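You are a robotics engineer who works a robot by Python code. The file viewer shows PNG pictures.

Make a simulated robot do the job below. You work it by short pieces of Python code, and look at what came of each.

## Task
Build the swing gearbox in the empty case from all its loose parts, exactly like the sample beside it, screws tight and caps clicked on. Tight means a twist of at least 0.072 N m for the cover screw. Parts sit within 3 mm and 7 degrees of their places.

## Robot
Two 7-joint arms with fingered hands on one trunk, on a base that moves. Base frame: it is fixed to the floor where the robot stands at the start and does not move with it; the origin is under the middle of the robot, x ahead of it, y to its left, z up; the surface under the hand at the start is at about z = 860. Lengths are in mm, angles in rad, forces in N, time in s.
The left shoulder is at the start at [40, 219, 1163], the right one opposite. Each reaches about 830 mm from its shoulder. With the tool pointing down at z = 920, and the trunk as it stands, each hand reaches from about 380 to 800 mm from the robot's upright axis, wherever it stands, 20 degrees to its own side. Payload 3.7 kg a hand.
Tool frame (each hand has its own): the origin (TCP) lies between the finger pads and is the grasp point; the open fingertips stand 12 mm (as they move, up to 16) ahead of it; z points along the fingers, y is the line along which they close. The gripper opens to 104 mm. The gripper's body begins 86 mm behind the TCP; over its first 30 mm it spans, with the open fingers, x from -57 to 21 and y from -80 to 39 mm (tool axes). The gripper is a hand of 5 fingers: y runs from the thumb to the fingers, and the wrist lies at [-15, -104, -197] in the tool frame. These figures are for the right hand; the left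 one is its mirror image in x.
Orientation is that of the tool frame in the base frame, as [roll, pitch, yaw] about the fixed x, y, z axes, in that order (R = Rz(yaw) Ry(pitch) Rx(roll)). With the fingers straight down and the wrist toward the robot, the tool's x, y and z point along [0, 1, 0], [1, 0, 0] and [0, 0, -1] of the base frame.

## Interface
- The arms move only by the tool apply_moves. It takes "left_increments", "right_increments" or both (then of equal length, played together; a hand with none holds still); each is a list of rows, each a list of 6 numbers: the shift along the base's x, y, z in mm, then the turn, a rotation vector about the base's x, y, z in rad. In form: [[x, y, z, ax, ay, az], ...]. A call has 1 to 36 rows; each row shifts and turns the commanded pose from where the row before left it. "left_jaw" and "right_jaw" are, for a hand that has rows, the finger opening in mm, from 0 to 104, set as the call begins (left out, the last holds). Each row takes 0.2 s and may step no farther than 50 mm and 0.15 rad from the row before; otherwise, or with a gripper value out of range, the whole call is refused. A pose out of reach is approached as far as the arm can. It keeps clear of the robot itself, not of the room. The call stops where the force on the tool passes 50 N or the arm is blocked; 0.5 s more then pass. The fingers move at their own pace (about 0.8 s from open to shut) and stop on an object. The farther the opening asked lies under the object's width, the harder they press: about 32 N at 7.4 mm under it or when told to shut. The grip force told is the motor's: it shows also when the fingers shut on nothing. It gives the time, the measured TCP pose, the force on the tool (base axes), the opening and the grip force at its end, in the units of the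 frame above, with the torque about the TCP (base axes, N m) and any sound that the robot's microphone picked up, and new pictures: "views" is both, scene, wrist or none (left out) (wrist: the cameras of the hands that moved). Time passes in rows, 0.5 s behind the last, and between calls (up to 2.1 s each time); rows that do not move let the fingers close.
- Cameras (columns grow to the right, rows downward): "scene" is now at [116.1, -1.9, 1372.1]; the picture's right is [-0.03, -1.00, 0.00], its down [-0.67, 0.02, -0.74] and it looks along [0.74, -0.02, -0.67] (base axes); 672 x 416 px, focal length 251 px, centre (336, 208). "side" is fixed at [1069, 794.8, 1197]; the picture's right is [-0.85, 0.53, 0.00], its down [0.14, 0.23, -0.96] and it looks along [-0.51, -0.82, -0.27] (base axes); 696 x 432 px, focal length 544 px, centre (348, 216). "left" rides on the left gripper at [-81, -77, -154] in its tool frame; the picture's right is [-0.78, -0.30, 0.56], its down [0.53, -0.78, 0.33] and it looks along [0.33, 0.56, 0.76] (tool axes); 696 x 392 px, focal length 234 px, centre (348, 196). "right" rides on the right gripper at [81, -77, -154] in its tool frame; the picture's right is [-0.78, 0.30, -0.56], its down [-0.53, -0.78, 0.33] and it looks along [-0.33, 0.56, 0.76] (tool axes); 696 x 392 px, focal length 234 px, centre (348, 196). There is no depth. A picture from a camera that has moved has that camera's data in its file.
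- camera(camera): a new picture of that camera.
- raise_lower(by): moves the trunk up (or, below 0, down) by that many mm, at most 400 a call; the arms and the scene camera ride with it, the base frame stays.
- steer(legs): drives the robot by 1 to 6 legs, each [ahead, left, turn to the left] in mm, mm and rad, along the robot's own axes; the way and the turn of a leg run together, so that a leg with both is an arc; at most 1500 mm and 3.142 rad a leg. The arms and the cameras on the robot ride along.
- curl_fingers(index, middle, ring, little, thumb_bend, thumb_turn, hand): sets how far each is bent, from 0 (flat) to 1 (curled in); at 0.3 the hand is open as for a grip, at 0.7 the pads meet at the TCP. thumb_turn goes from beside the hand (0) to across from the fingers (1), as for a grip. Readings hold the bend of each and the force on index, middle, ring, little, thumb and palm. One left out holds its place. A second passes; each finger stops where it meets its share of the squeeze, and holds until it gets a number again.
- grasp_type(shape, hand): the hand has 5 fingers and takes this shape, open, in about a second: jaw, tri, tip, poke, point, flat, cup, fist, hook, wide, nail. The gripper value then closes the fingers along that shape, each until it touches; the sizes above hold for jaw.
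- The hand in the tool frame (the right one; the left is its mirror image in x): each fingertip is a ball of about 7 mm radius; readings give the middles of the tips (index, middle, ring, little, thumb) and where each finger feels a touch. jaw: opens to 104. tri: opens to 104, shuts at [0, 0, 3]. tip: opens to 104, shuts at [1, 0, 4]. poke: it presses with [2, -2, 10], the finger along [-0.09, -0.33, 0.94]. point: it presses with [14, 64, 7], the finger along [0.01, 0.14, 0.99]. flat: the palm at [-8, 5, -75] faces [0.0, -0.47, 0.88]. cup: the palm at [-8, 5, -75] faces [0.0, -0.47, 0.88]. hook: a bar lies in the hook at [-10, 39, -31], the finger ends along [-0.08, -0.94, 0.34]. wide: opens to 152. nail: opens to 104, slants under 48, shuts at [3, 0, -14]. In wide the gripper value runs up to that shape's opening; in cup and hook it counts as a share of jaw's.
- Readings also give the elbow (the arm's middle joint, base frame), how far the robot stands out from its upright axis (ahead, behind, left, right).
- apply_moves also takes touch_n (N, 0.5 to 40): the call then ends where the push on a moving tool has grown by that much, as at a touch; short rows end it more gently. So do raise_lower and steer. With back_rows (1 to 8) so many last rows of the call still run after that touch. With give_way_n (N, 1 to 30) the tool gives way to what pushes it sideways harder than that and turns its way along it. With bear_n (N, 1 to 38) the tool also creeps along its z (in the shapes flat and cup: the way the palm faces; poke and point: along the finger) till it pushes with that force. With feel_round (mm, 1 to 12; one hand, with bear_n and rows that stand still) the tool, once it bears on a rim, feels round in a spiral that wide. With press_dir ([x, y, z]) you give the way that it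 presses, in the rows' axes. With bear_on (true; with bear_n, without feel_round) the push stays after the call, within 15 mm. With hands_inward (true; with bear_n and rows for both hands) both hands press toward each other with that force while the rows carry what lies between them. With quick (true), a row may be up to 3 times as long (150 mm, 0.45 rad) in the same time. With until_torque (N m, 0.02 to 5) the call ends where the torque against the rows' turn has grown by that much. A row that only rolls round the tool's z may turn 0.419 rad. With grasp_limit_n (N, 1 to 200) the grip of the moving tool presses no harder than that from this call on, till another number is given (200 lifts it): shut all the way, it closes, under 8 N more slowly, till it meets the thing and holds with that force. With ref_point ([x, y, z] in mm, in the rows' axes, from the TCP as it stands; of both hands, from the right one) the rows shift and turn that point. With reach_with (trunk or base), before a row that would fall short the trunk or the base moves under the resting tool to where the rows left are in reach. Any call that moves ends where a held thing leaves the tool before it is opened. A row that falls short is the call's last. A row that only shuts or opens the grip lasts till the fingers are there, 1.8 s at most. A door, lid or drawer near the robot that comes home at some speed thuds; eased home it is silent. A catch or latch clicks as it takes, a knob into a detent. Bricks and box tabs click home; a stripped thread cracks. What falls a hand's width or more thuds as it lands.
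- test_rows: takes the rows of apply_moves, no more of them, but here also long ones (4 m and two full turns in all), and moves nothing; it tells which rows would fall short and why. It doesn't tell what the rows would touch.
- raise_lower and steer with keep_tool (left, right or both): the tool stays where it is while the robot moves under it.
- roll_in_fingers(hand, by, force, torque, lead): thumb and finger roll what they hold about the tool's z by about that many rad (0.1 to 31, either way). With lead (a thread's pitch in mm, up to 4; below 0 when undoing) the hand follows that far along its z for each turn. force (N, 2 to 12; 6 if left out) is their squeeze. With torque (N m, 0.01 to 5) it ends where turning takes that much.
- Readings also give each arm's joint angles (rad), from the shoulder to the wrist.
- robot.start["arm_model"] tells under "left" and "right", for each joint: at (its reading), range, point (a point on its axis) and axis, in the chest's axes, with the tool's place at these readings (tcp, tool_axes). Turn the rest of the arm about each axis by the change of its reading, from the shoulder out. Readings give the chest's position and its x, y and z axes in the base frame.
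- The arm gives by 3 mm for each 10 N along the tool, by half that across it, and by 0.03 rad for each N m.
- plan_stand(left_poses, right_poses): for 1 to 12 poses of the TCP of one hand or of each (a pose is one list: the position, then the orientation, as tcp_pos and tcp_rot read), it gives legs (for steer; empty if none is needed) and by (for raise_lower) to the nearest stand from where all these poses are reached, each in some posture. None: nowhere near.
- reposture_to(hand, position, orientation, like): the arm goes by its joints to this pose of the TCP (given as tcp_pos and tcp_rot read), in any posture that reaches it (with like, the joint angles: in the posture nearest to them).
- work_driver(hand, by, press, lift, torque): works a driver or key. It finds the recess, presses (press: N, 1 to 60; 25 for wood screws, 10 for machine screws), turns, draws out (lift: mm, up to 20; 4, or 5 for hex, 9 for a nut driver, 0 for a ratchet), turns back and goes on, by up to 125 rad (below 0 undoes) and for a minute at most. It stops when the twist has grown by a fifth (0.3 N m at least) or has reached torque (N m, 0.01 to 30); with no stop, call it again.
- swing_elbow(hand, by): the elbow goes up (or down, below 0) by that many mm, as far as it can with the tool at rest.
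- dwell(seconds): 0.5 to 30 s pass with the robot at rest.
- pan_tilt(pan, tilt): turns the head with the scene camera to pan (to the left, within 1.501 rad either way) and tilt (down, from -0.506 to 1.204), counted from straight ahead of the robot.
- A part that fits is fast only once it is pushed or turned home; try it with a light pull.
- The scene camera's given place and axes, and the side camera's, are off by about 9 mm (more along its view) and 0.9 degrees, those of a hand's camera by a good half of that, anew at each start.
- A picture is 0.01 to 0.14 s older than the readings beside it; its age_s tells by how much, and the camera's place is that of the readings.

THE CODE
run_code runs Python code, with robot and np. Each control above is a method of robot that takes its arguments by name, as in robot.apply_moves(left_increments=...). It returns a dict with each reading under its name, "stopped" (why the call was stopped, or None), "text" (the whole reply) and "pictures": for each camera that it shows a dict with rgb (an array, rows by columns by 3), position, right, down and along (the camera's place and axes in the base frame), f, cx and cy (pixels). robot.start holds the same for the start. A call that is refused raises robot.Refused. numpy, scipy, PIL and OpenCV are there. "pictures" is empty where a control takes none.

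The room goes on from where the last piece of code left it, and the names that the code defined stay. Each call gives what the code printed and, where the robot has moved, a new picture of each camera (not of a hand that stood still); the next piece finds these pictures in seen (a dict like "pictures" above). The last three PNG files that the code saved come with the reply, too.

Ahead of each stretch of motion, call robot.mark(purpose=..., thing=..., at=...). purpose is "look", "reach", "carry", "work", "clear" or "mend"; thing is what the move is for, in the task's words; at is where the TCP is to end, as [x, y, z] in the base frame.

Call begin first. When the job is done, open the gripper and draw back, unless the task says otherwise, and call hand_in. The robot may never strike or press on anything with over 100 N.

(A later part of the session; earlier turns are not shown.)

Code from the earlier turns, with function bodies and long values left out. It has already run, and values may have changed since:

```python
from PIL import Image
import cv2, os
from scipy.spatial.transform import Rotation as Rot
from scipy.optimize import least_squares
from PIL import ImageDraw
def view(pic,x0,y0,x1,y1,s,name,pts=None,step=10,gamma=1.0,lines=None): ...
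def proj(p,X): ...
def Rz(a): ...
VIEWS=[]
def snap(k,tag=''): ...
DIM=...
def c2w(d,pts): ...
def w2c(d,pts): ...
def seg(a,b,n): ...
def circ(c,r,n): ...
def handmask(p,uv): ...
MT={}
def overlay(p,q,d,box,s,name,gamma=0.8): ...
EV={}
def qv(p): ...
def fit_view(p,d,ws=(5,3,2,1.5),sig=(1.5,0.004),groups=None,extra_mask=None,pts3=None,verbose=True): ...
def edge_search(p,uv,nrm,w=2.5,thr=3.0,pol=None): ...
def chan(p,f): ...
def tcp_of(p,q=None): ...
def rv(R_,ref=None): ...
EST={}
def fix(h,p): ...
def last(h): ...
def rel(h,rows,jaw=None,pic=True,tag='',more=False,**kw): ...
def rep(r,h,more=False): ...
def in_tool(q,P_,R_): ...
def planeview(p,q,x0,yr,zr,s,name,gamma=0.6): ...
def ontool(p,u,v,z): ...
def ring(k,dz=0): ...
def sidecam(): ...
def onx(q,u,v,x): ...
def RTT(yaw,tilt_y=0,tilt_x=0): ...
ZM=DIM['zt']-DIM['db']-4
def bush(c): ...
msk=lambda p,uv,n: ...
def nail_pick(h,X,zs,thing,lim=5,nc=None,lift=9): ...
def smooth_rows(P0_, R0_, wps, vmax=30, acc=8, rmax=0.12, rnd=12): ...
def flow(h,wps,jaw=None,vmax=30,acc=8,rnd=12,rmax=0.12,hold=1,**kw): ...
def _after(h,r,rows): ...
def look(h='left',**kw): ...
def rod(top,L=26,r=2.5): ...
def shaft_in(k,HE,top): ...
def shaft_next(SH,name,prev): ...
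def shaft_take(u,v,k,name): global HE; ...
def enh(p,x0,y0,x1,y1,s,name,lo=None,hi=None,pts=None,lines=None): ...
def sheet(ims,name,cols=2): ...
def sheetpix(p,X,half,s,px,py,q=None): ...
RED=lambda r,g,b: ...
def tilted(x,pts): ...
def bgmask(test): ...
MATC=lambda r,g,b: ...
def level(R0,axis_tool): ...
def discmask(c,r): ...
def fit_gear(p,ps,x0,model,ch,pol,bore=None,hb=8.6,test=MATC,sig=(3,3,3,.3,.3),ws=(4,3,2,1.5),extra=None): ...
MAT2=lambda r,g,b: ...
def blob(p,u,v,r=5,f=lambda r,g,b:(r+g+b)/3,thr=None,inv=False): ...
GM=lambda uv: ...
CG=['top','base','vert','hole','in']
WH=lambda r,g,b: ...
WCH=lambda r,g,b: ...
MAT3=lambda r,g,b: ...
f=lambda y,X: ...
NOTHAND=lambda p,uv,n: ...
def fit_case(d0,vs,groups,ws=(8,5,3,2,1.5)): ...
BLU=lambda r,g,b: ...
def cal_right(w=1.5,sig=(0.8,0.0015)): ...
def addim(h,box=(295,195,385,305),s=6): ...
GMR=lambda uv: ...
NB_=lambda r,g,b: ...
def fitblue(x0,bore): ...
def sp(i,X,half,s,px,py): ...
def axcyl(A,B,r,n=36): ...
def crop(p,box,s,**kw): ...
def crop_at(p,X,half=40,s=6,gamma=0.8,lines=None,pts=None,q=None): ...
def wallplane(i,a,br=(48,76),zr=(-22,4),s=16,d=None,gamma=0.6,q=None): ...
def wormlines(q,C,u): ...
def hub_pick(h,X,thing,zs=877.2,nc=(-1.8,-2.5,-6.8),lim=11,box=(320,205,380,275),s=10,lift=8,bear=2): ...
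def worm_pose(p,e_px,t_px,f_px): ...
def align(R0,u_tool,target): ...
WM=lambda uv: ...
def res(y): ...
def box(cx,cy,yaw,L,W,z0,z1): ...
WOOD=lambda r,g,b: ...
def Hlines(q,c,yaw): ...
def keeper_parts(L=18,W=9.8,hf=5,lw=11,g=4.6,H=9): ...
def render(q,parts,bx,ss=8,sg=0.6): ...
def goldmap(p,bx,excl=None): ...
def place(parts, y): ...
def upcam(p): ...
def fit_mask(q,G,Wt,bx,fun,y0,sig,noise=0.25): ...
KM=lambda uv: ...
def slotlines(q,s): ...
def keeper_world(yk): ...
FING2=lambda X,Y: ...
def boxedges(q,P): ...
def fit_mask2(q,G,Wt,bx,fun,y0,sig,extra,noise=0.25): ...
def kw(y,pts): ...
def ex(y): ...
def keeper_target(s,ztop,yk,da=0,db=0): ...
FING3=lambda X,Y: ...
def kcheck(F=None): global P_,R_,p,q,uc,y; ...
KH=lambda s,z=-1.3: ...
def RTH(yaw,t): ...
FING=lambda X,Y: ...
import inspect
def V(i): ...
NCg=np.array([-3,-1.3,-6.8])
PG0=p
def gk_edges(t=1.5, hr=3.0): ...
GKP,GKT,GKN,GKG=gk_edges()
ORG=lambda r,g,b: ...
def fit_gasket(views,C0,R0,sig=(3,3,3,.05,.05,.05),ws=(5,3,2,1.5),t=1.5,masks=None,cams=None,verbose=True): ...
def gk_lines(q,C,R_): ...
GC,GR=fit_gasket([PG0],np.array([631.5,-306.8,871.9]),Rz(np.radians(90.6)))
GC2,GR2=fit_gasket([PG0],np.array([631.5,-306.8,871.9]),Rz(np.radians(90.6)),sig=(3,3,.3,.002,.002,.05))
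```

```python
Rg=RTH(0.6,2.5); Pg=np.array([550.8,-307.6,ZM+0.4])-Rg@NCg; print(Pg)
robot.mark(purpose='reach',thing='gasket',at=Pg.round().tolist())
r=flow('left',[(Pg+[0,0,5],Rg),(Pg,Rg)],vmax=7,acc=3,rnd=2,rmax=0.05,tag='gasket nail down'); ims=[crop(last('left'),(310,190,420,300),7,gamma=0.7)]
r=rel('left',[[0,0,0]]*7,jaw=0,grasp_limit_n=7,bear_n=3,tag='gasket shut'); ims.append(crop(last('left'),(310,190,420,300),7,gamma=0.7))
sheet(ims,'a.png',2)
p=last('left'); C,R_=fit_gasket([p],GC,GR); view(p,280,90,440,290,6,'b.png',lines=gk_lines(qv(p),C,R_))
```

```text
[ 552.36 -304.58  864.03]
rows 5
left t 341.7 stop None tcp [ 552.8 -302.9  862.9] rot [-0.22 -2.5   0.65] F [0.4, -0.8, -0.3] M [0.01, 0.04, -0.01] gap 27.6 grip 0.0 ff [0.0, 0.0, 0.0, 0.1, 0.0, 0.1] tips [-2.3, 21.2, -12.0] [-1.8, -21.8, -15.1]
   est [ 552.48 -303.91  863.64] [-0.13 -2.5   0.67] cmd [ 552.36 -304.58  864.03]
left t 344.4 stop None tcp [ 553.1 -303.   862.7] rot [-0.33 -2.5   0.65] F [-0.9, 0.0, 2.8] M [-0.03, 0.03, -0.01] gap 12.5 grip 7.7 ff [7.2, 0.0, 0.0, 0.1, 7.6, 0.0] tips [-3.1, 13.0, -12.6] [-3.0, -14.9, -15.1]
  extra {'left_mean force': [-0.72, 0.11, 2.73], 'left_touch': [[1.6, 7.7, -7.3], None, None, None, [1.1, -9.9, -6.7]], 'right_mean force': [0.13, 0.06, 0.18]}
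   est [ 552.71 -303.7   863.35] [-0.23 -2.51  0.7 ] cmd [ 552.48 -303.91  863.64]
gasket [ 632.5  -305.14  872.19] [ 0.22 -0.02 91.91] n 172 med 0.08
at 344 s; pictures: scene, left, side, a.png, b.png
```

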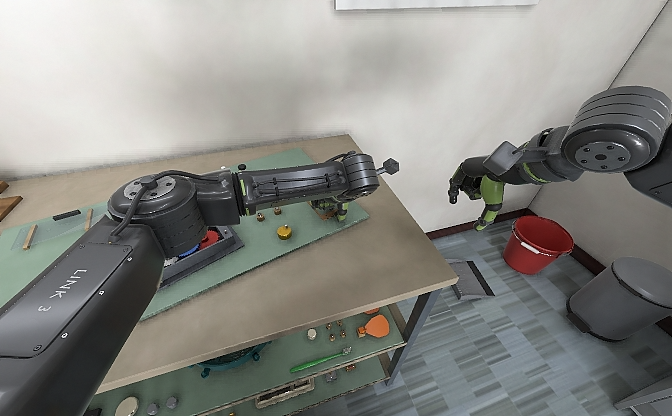

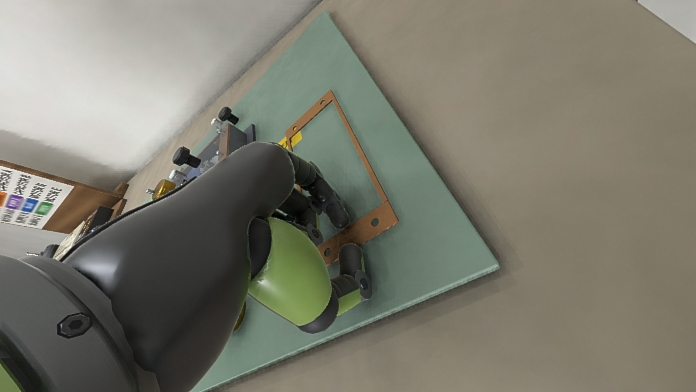

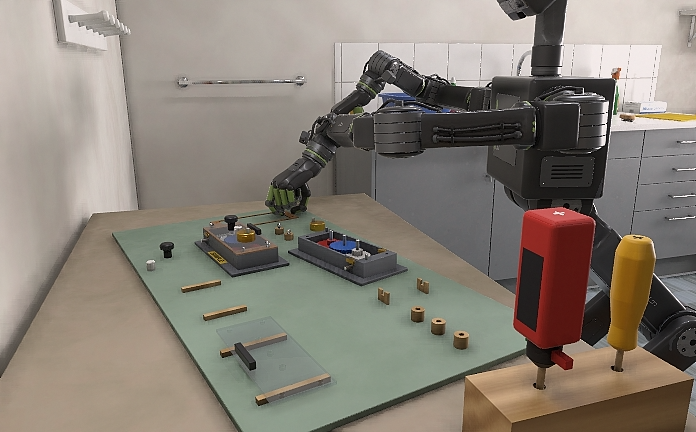

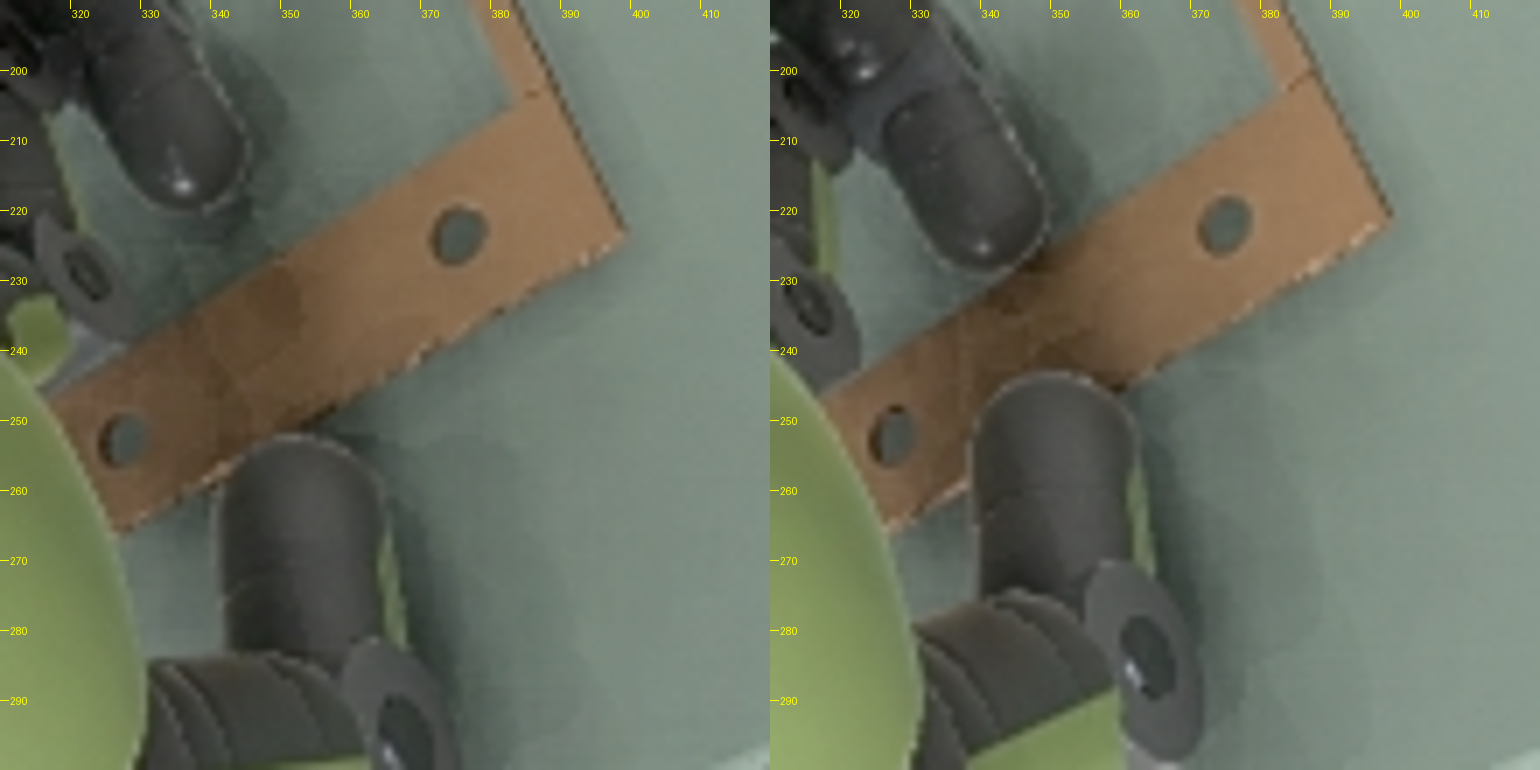

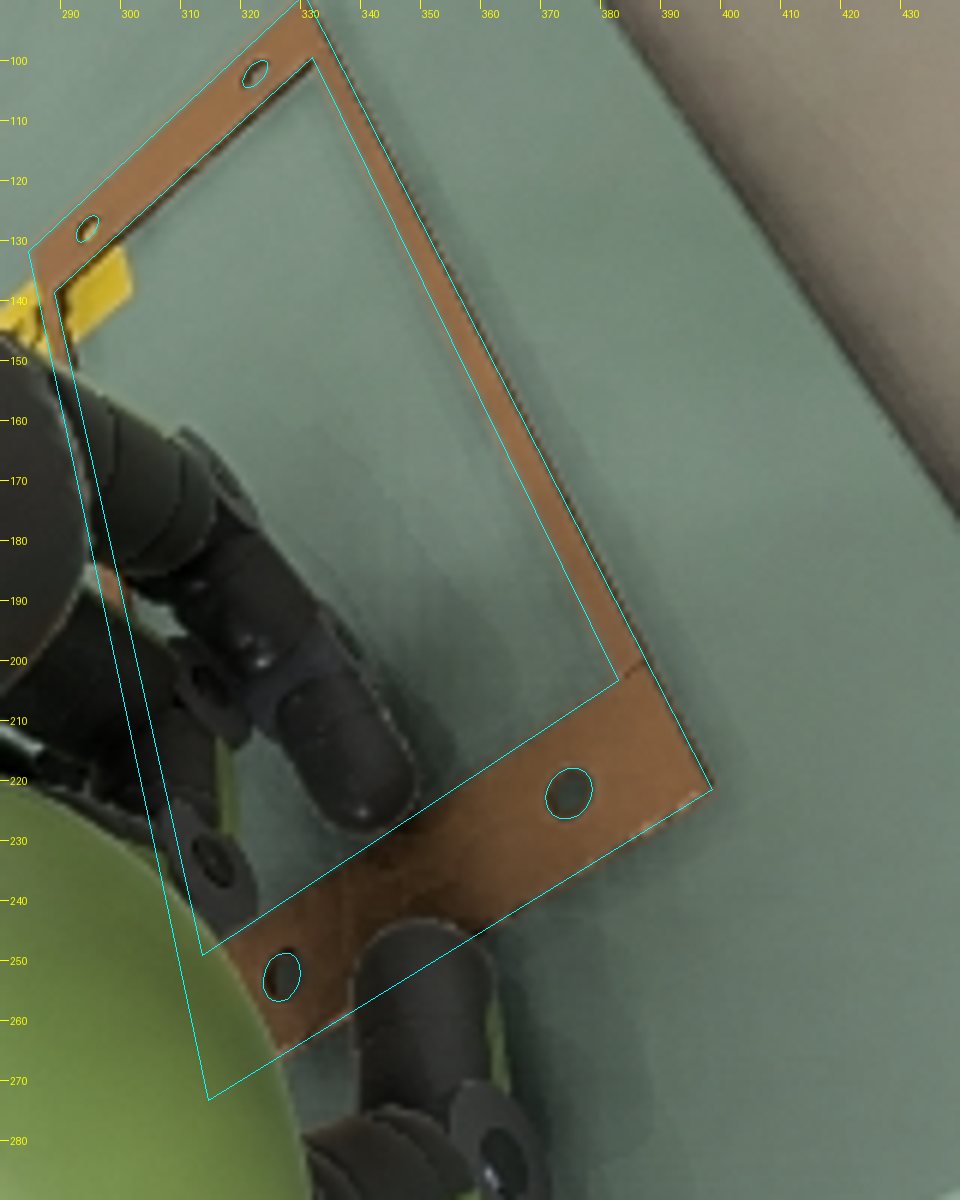

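```python
robot.mark(purpose='carry',thing='gasket',at=[553,-304,885])
r=rel('left',[[0,0,2],[0,0,5],[0,0,7],[0,0,6],[0,0,0]],tag='gasket lift')
p=last('left'); C1,R1=fit_gasket([p],C+[0,0,18],R_,ws=(8,5,3,2,1.5),sig=(5,5,10,.2,.2,.1)); view(p,260,70,440,290,5,'b.png',lines=gk_lines(qv(p),C1,R1))
s_=snap('side'); view(s_,200,170,340,250,8,'a.png')
```

```text
left t 345.6 stop None tcp [ 553.5 -302.6  880.6] rot [-0.22 -2.5   0.65] F [-0.6, -0.4, 0.6] M [0.03, 0.02, -0.03] gap 12.3 grip 6.6 ff [5.9, 0.0, 0.0, 0.1, 6.1, 0.0] tips [-3.1, 13.0, -12.6] [-3.0, -14.9, -15.1]
  extra {'left_touch': [[0.9, 7.3, -7.7], None, None, None, [1.4, -10.5, -6.9]]}
   est [ 552.96 -303.58  881.98] [-0.23 -2.49  0.71] cmd [ 552.71 -303.7   883.35]
gasket [ 631.7  -305.63  892.03] [-0.46 -0.36 92.12] n 172 med 0.12
at 346 s; pictures: scene, left, side, b.png, a.png
```

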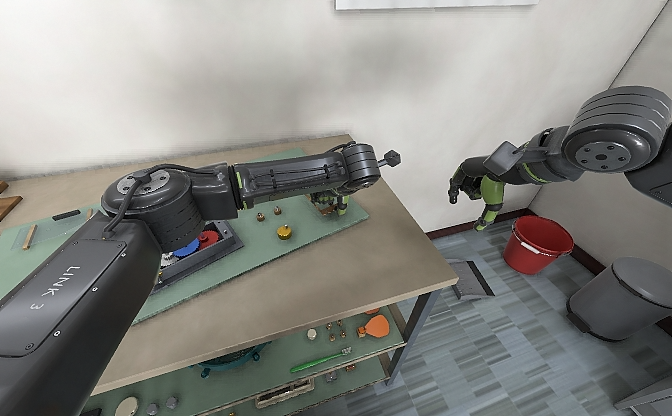

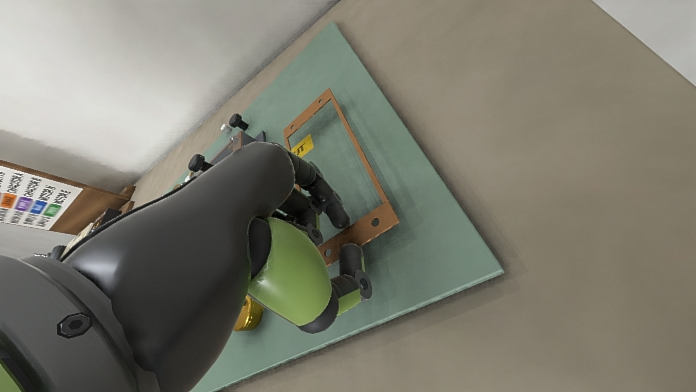

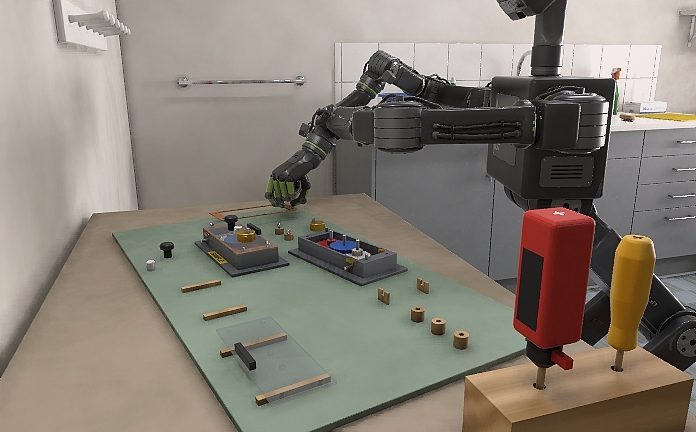

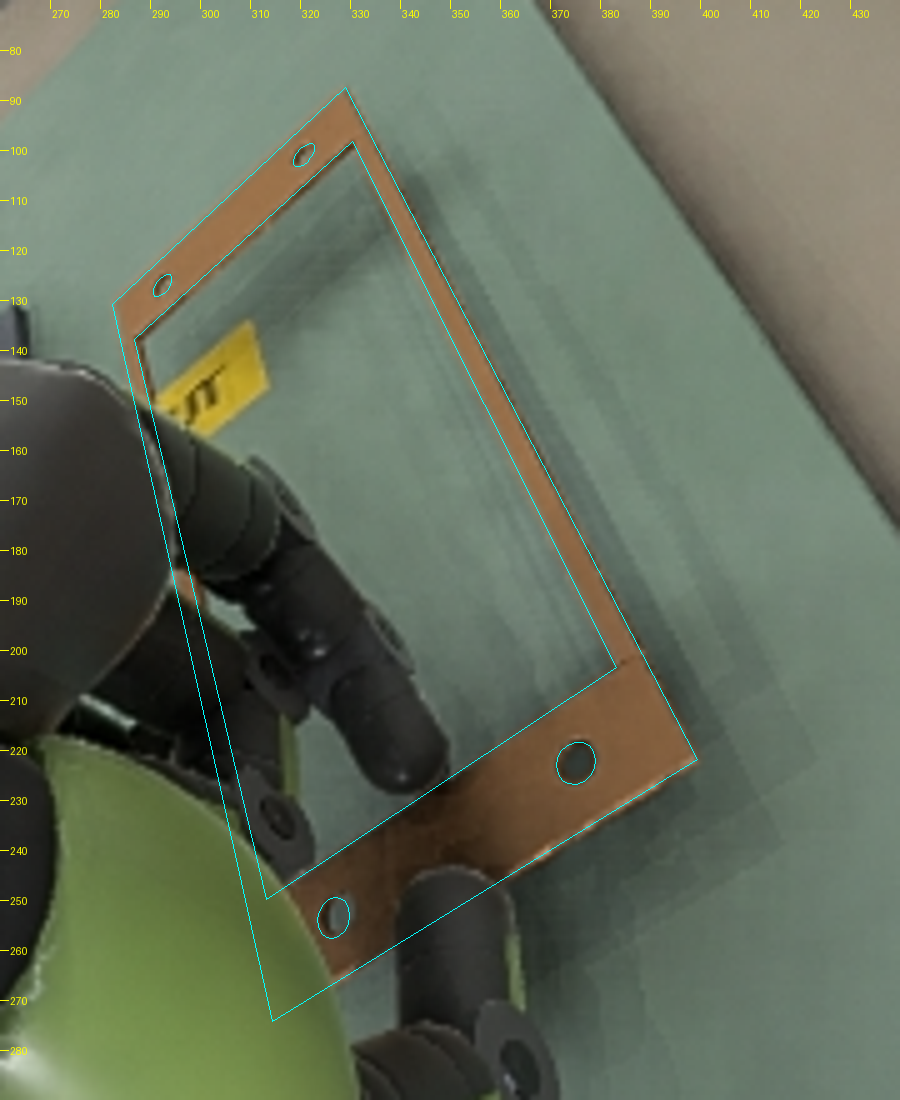

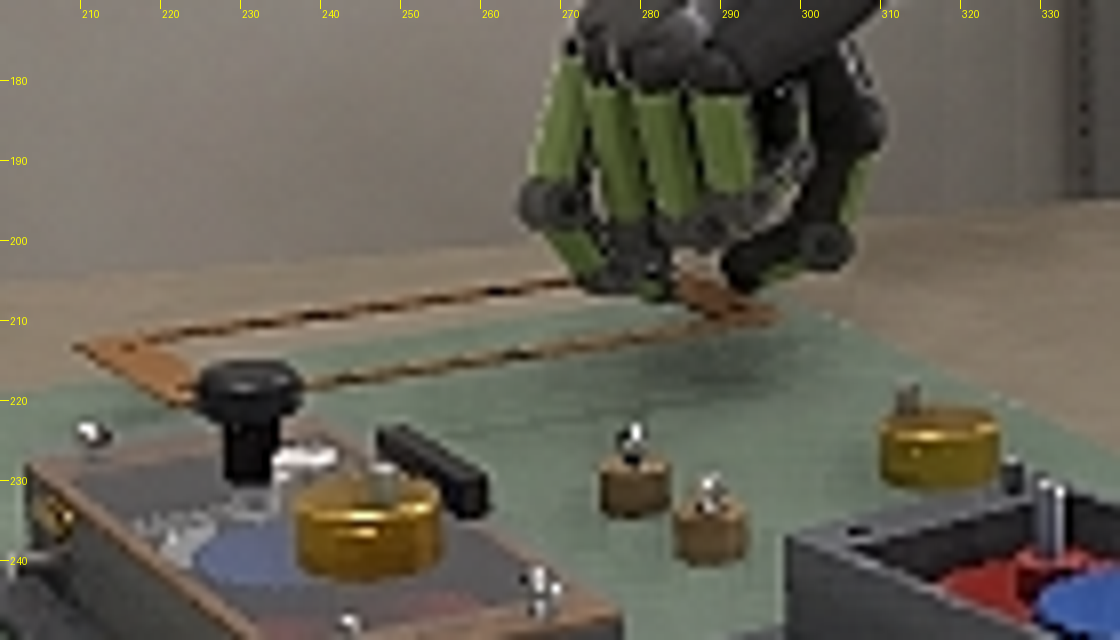

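```python
Pt,Rt_=tcp_of(p); GT=(Rt_.T@(C1-Pt),Rt_.T@R1); print(GT)
qs=sidecam() if len(inspect.signature(sidecam).parameters)==0 else None
```

```text
(array([-2.34, 79.3 , -7.1 ]), array([[ 1.  , -0.02, -0.01],
       [-0.02, -1.  ,  0.04],
       [-0.01, -0.03, -1.  ]]))
at 346 s; pictures: none, as the robot has not moved
```

```python
def planeview(p,q,O,U,Vv,ur,vr,s,step=10,lo=1,hi=97):
    W=int((ur[1]-ur[0])*s);H=int((vr[1]-vr[0])*s)
    A,B=np.meshgrid(ur[0]+(np.arange(W)+.5)/s,vr[1]-(np.arange(H)+.5)/s); uv=proj(q,O+np.outer(A.ravel(),U)+np.outer(B.ravel(),Vv))-0.5
    im=np.asarray(p['rgb'],np.float32); o=cv2.remap(im,uv[:,0].reshape(H,W).astype(np.float32),uv[:,1].reshape(H,W).astype(np.float32),cv2.INTER_CUBIC)
    l,h=np.percentile(o,[lo,hi]); c=Image.fromarray(np.clip((o-l)/(h-l)*255,0,255).astype(np.uint8)); dr=ImageDraw.Draw(c)
    for b in range(int(np.ceil(ur[0]/step))*step,int(ur[1]),step): dr.line([((b-ur[0])*s,0),((b-ur[0])*s,H)],fill=(120,120,0)); dr.text(((b-ur[0])*s+2,8),str(b),fill=(255,255,0))
    for z in range(int(np.ceil(vr[0]/step))*step,int(vr[1]),step): dr.line([(0,(vr[1]-z)*s),(W,(vr[1]-z)*s)],fill=(120,120,0)); dr.text((10,(vr[1]-z)*s-10),str(z),fill=(255,255,0))
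    return c
qs=sidecam(); O=C1+R1@[0,81,-1.5]
planeview(s_,qs,O,R1@[0,1,0],np.array([0,0,1.]),(-80,60),(-15,70),9).save('a.png')
view(s_,200,170,340,250,8,'b.png',lines=gk_lines(qs,C1,R1))
```

```text
at 346 s; pictures: a.png, b.png
```

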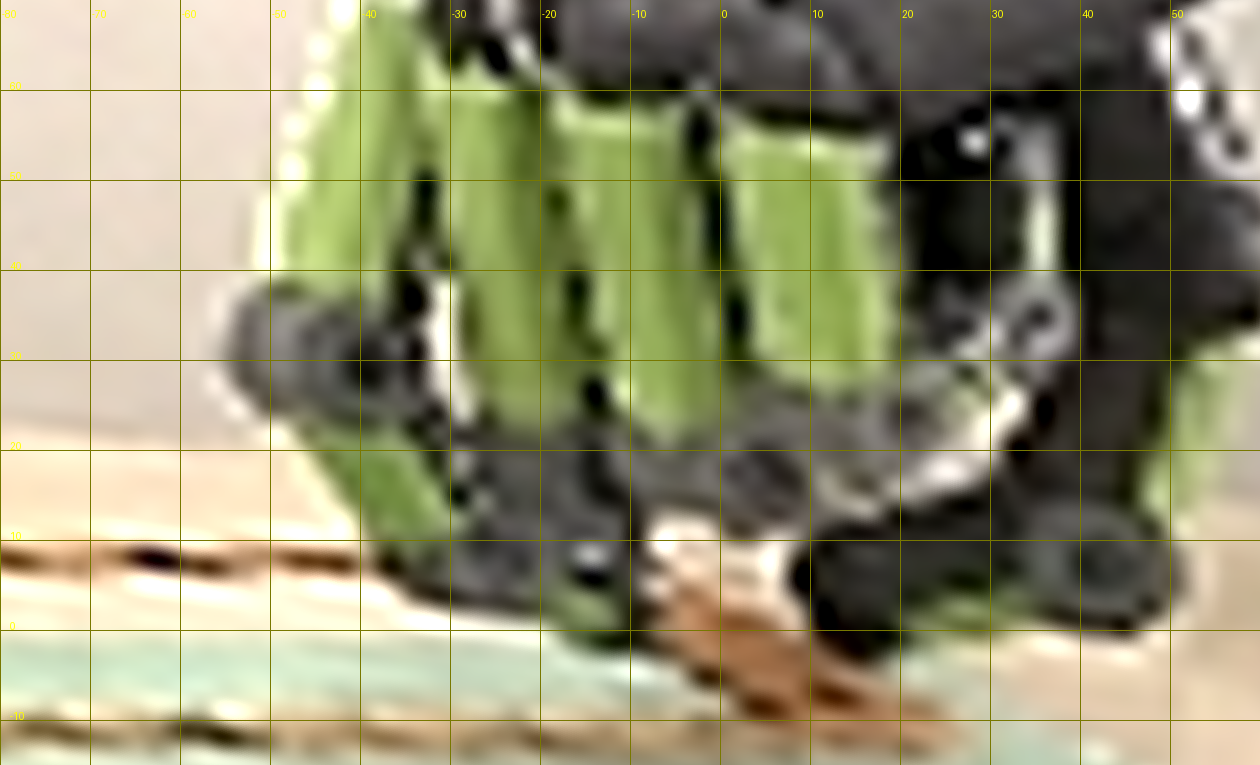

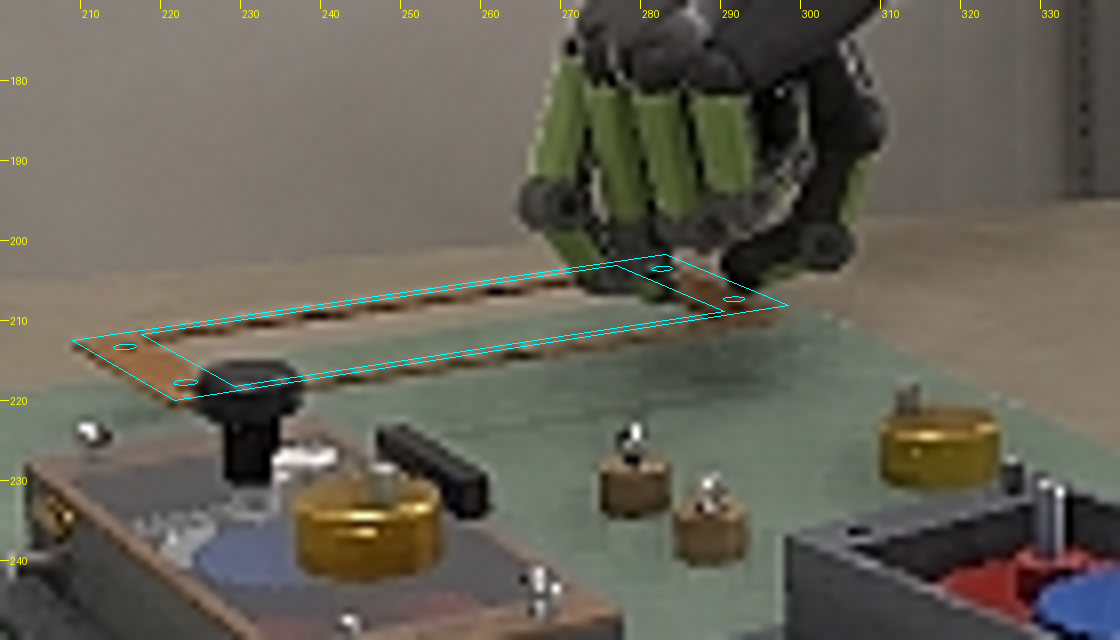

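```python
def tool_for(objT,C,R_):
    Rt=R_@objT[1].T; return C-Rt@objT[0],Rt
RC=Rz(DIM['th']); CC=c2w(DIM,[0,0,0]).ravel()
Ph,Rh=tool_for(GT,CC+[0,0,13],RC); print(Ph,rv(Rh))
P_,R_=EST['left']; Rm=Rot.from_rotvec(Rot.from_matrix(Rh@R_.T).as_rotvec()*0.12).as_matrix()@R_
wps=[(np.array([555,-285,925.]),Rm),(Ph+[-1,-25,26],Rh),(Ph+[0,0,16],Rh),(Ph,Rh)]
rows=smooth_rows(P_,R_,wps,26,5,0.1,14); print(len(rows),robot.test_rows(left_increments=rows)['text'])
robot.mark(purpose='carry',thing='gasket',at=Ph.round().tolist())
r=flow('left',wps,vmax=26,acc=5,rmax=0.1,rnd=14,tag='gasket over pins')
p=last('left'); s_=snap('side')
view(p,240,60,460,300,5,'a.png'); view(s_,280,180,420,290,8,'b.png')
```

```text
[594.03 105.75 904.09] [ -1.97  -1.19 -83.26]
22 every row is in reach
left fingertips at the last pose, as now bent (base frame): [[593.0, 93.0, 918.0], [602.0, 112.0, 962.0], [619.0, 116.0, 969.0], [630.0, 119.0, 973.0], [589.0, 121.0, 919.0]]
rows 23
left t 351.4 stop None tcp [595.3 107.2 904.3] rot [ -2.09  -1.13 -83.16] F [-0.2, 0.0, 0.1] M [0.01, 0.03, 0.0] gap 11.5 grip 6.8 ff [6.5, 0.0, 0.0, 0.0, 6.7, 0.1] tips [-3.6, 12.7, -12.5] [-1.9, -15.1, -15.4]
  extra {'left_touch': [[0.5, 8.5, -6.7], None, None, None, [0.9, -10.3, -7.0]]}
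   est [594.65 106.21 904.3 ] [ -2.02  -1.13 -83.18] cmd [594.03 105.75 904.09]
at 351 s; pictures: scene, left, side, a.png, b.png
```

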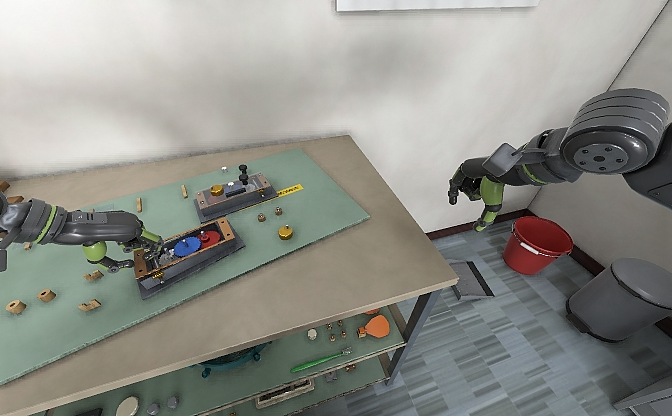

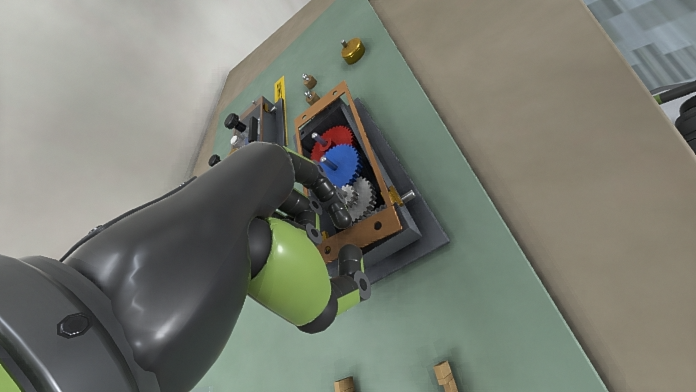

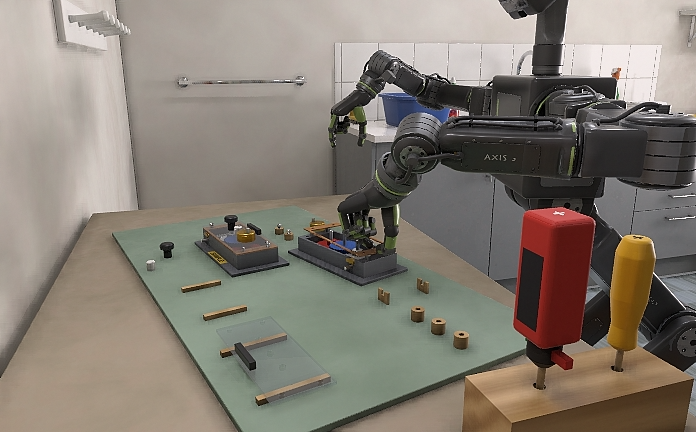

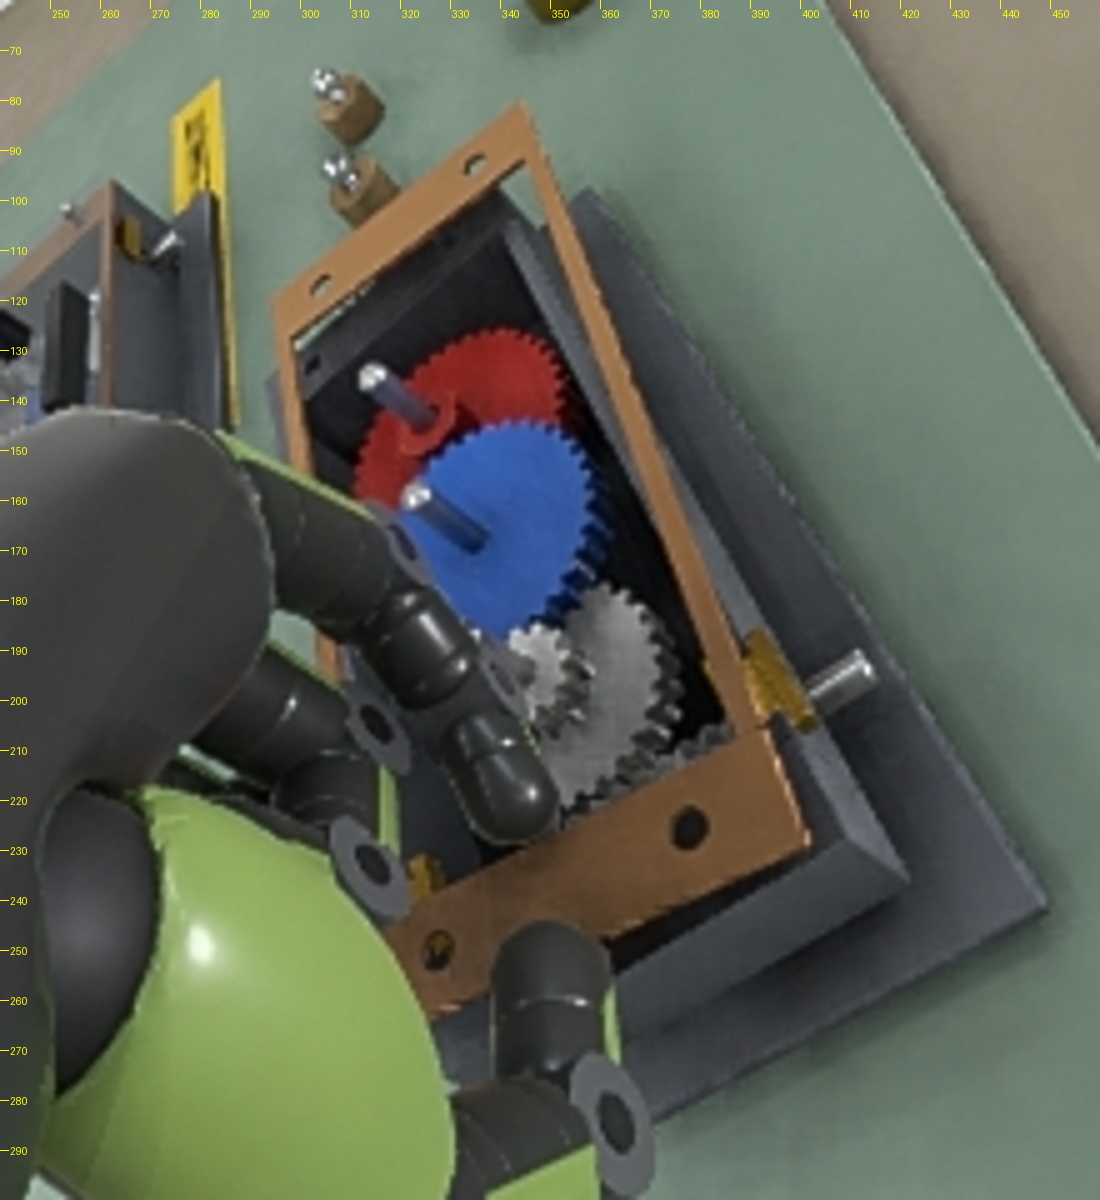

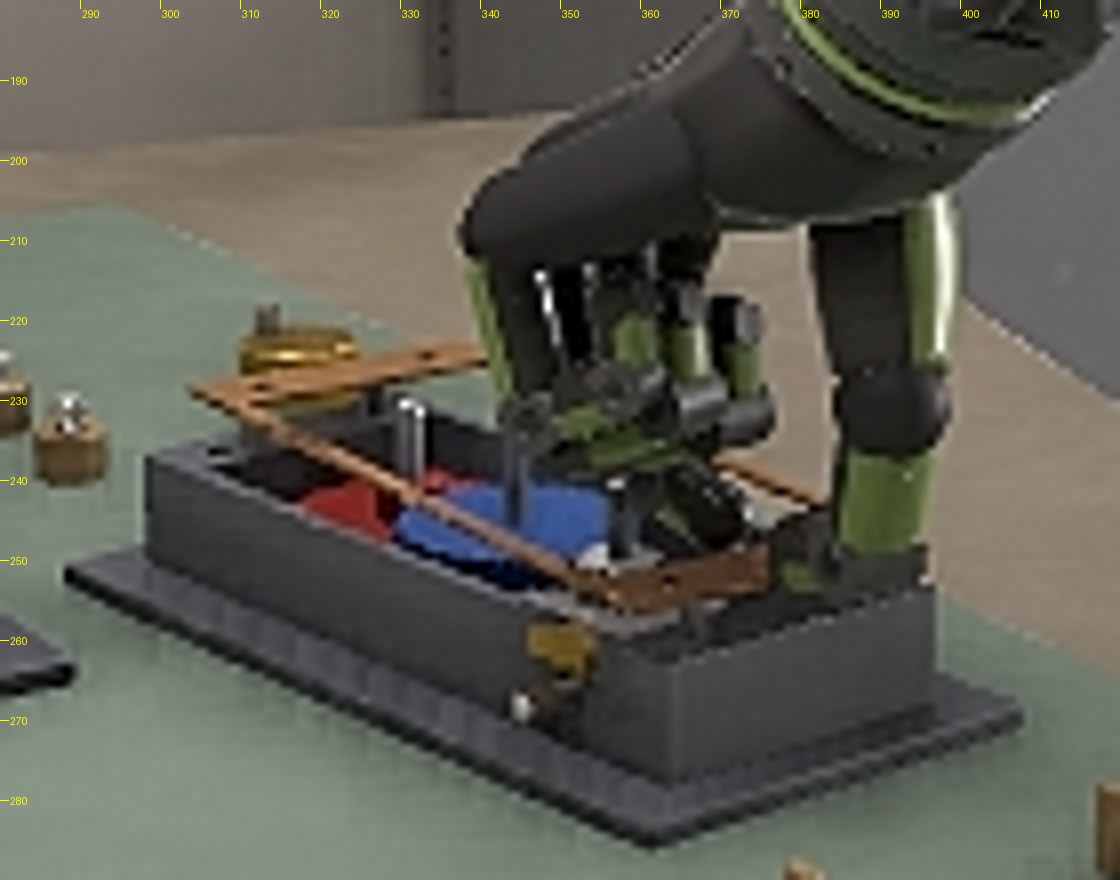

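```python
def gmask(p,grow=3):
    im=np.asarray(p['rgb'],float); m=((im[...,0]-im[...,1]>25)&(im[...,1]-im[...,2]>15)).astype(np.uint8); m=cv2.dilate(m,np.ones((2*grow+1,2*grow+1),np.uint8))
    return lambda uv:m[np.clip(uv[:,1].astype(int),0,m.shape[0]-1),np.clip(uv[:,0].astype(int),0,m.shape[1]-1)]>0
p=look(groups=CG,extra_mask=gmask(p,2)); q=qv(p)
# initial guess from the four corners/holes
obs=[([-22,-81,0],(335,92.5)),([22,-81,0],(304,117)),([-22,81,0],(378,225.5)),([22,81,0],(327.5,250)),([-37,-90,0],(344.5,80.5)),([-37,90,0],(402,228))]
def res(x): 
    R_=Rot.from_rotvec(x[3:]).as_matrix()@RC; return (proj(q,np.array([o[0] for o in obs])@R_.T+CC+x[:3])-[o[1] for o in obs]).ravel()
o=least_squares(res,[0,0,13,0,0,0]); print(o.x,o.fun)
C2,R2=fit_gasket([p],CC+o.x[:3],Rot.from_rotvec(o.x[3:]).as_matrix()@RC,ws=(2,1.5))
def gk_rep(C,R_):
    for h_ in ([22,81,-1.5],[-22,-81,-1.5]): print(' hole',h_[:2],'off',(w2c(DIM,C+R_@h_).ravel()-[h_[0],h_[1],0]).round(2))
    print(' rel rot',np.degrees(Rot.from_matrix(RC.T@R_).as_rotvec()))
gk_rep(C2,R2)
fit_view(s_,DIM,groups=['base','vert'],sig=(1,0.001)); qs=qv(s_)
overlay(p,q,DIM,(240,60,460,300),5,'c.png')
view(p,240,60,460,300,5,'a.png',lines=gk_lines(q,C2,R2)); view(s_,280,180,420,290,8,'b.png',lines=gk_lines(qs,C2,R2))
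```

```text
view 202 left n 105 med 0.18 e [ 0.53 -0.31  0.23] [-1.75 -1.32  0.7 ]
fix left [595.6  105.33 905.03] [ -2.04  -1.2  -83.06]
[-6.54 -2.28 11.44  0.   -0.03 -0.1 ] [-0.1   0.72  0.02 -0.03 -0.05  0.01 -0.06 -0.16  0.06 -0.59  0.12  0.07]
gasket [594.25  25.7  913.29] [ 0.13 -0.93  2.09] n 186 med 0.23
 hole [22, 81] off [ 1.38 -3.07 11.34]
 hole [-22, -81] off [-15.17   2.37  10.25]
 rel rot [ 0.09 -0.94 -5.95]
view 203 side n 65 med 0.08 e [-0.25 -0.34  2.38] [-1.47  1.34  0.26]
at 351 s; pictures: c.png, a.png, b.png
```

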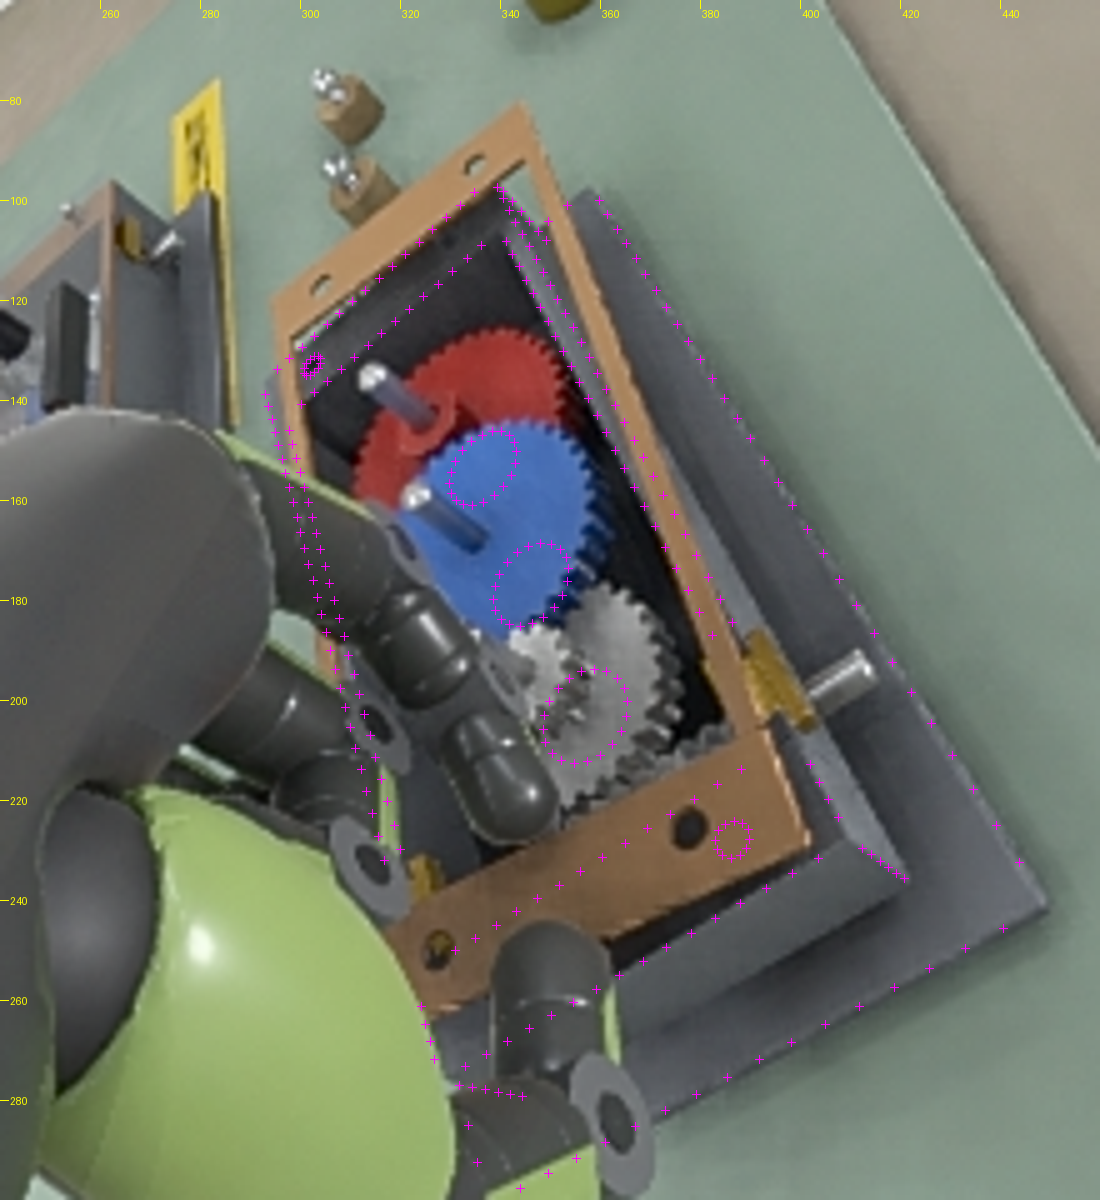

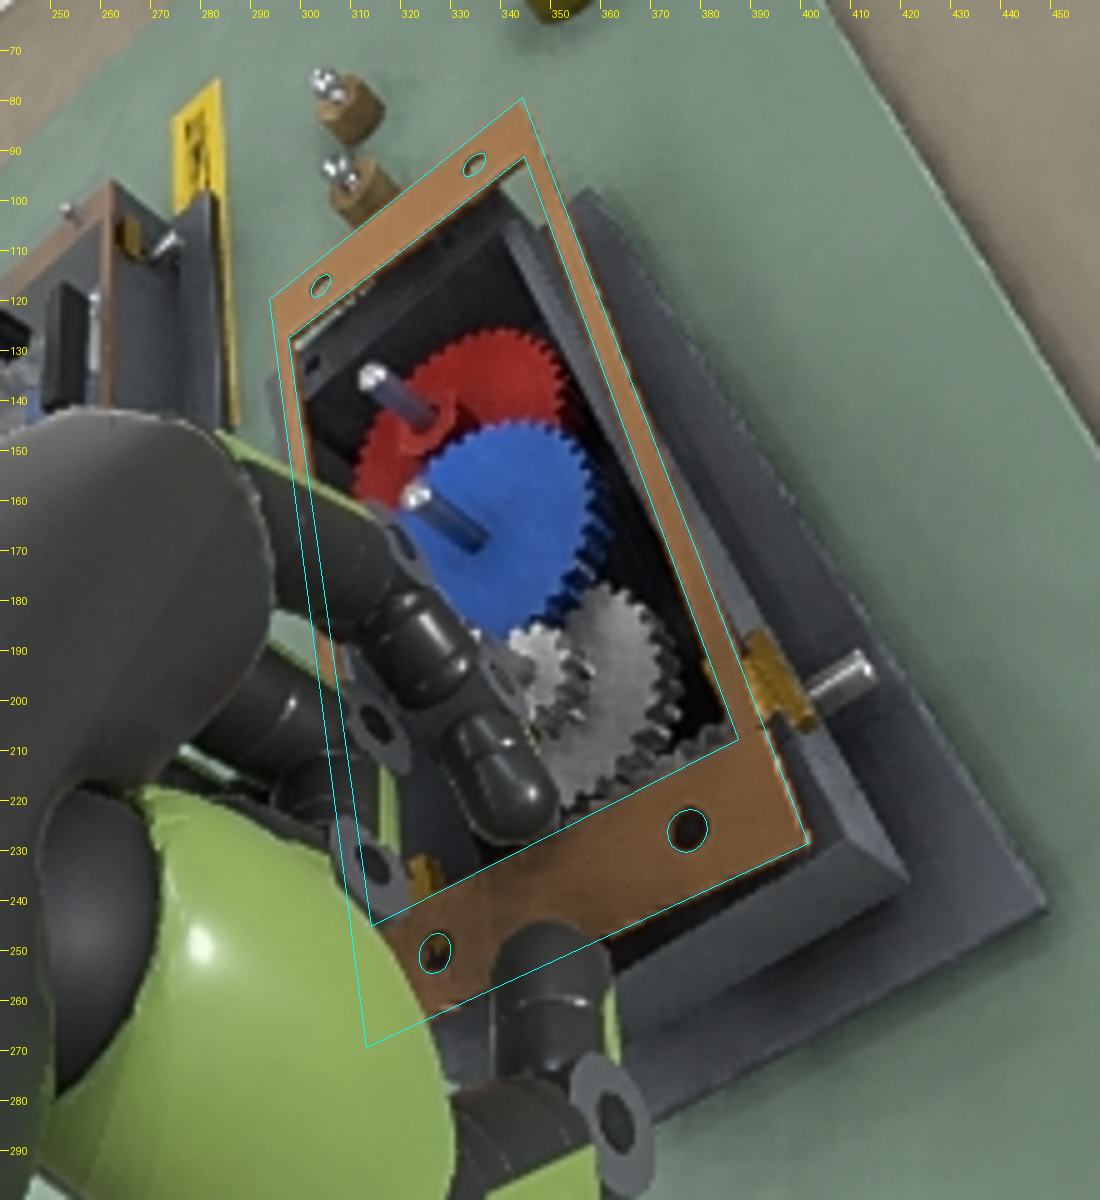

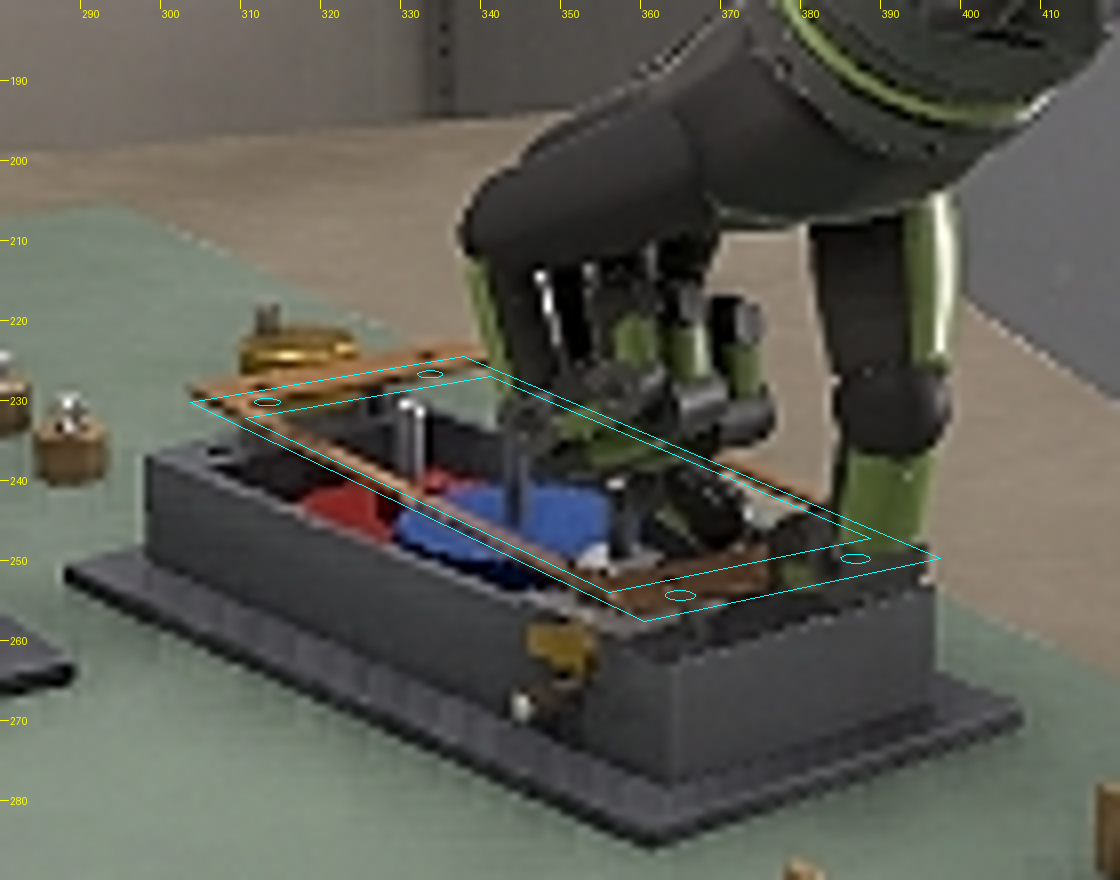

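```python
print(EV[1],EV[s_['id']], MT['side'])
qs0=sidecam()
pts=c2w(DIM,np.array([[37,90,0],[37,-90,0],[-37,90,0],[52,102,-26.6],[52,-102,-26.6],[22,-81,0],[22,81,7],[-22,-81,7],[0,-39.1,15.5]]))
print(proj(qs0,pts)-proj(qs,pts))
view(s_,280,210,420,290,10,'b.png',lines=gk_lines(qs0,C2,R2),pts=proj(qs0,pts))
view(s_,280,210,420,290,10,'c.png')
```

```text
[ 0. -0.  0. -0.  0.  0.] [-0.25 -0.34  2.38 -0.    0.    0.  ] [-1.28 -4.13  5.05 -0.01  0.   -0.    0.   -0.  ]
[[-0.05 -2.61]
 [-0.07 -2.37]
 [-0.05 -2.54]
 [-0.04 -2.63]
 [-0.06 -2.36]
 [-0.07 -2.37]
 [-0.05 -2.58]
 [-0.07 -2.35]
 [-0.07 -2.41]]
at 351 s; pictures: b.png, c.png
```

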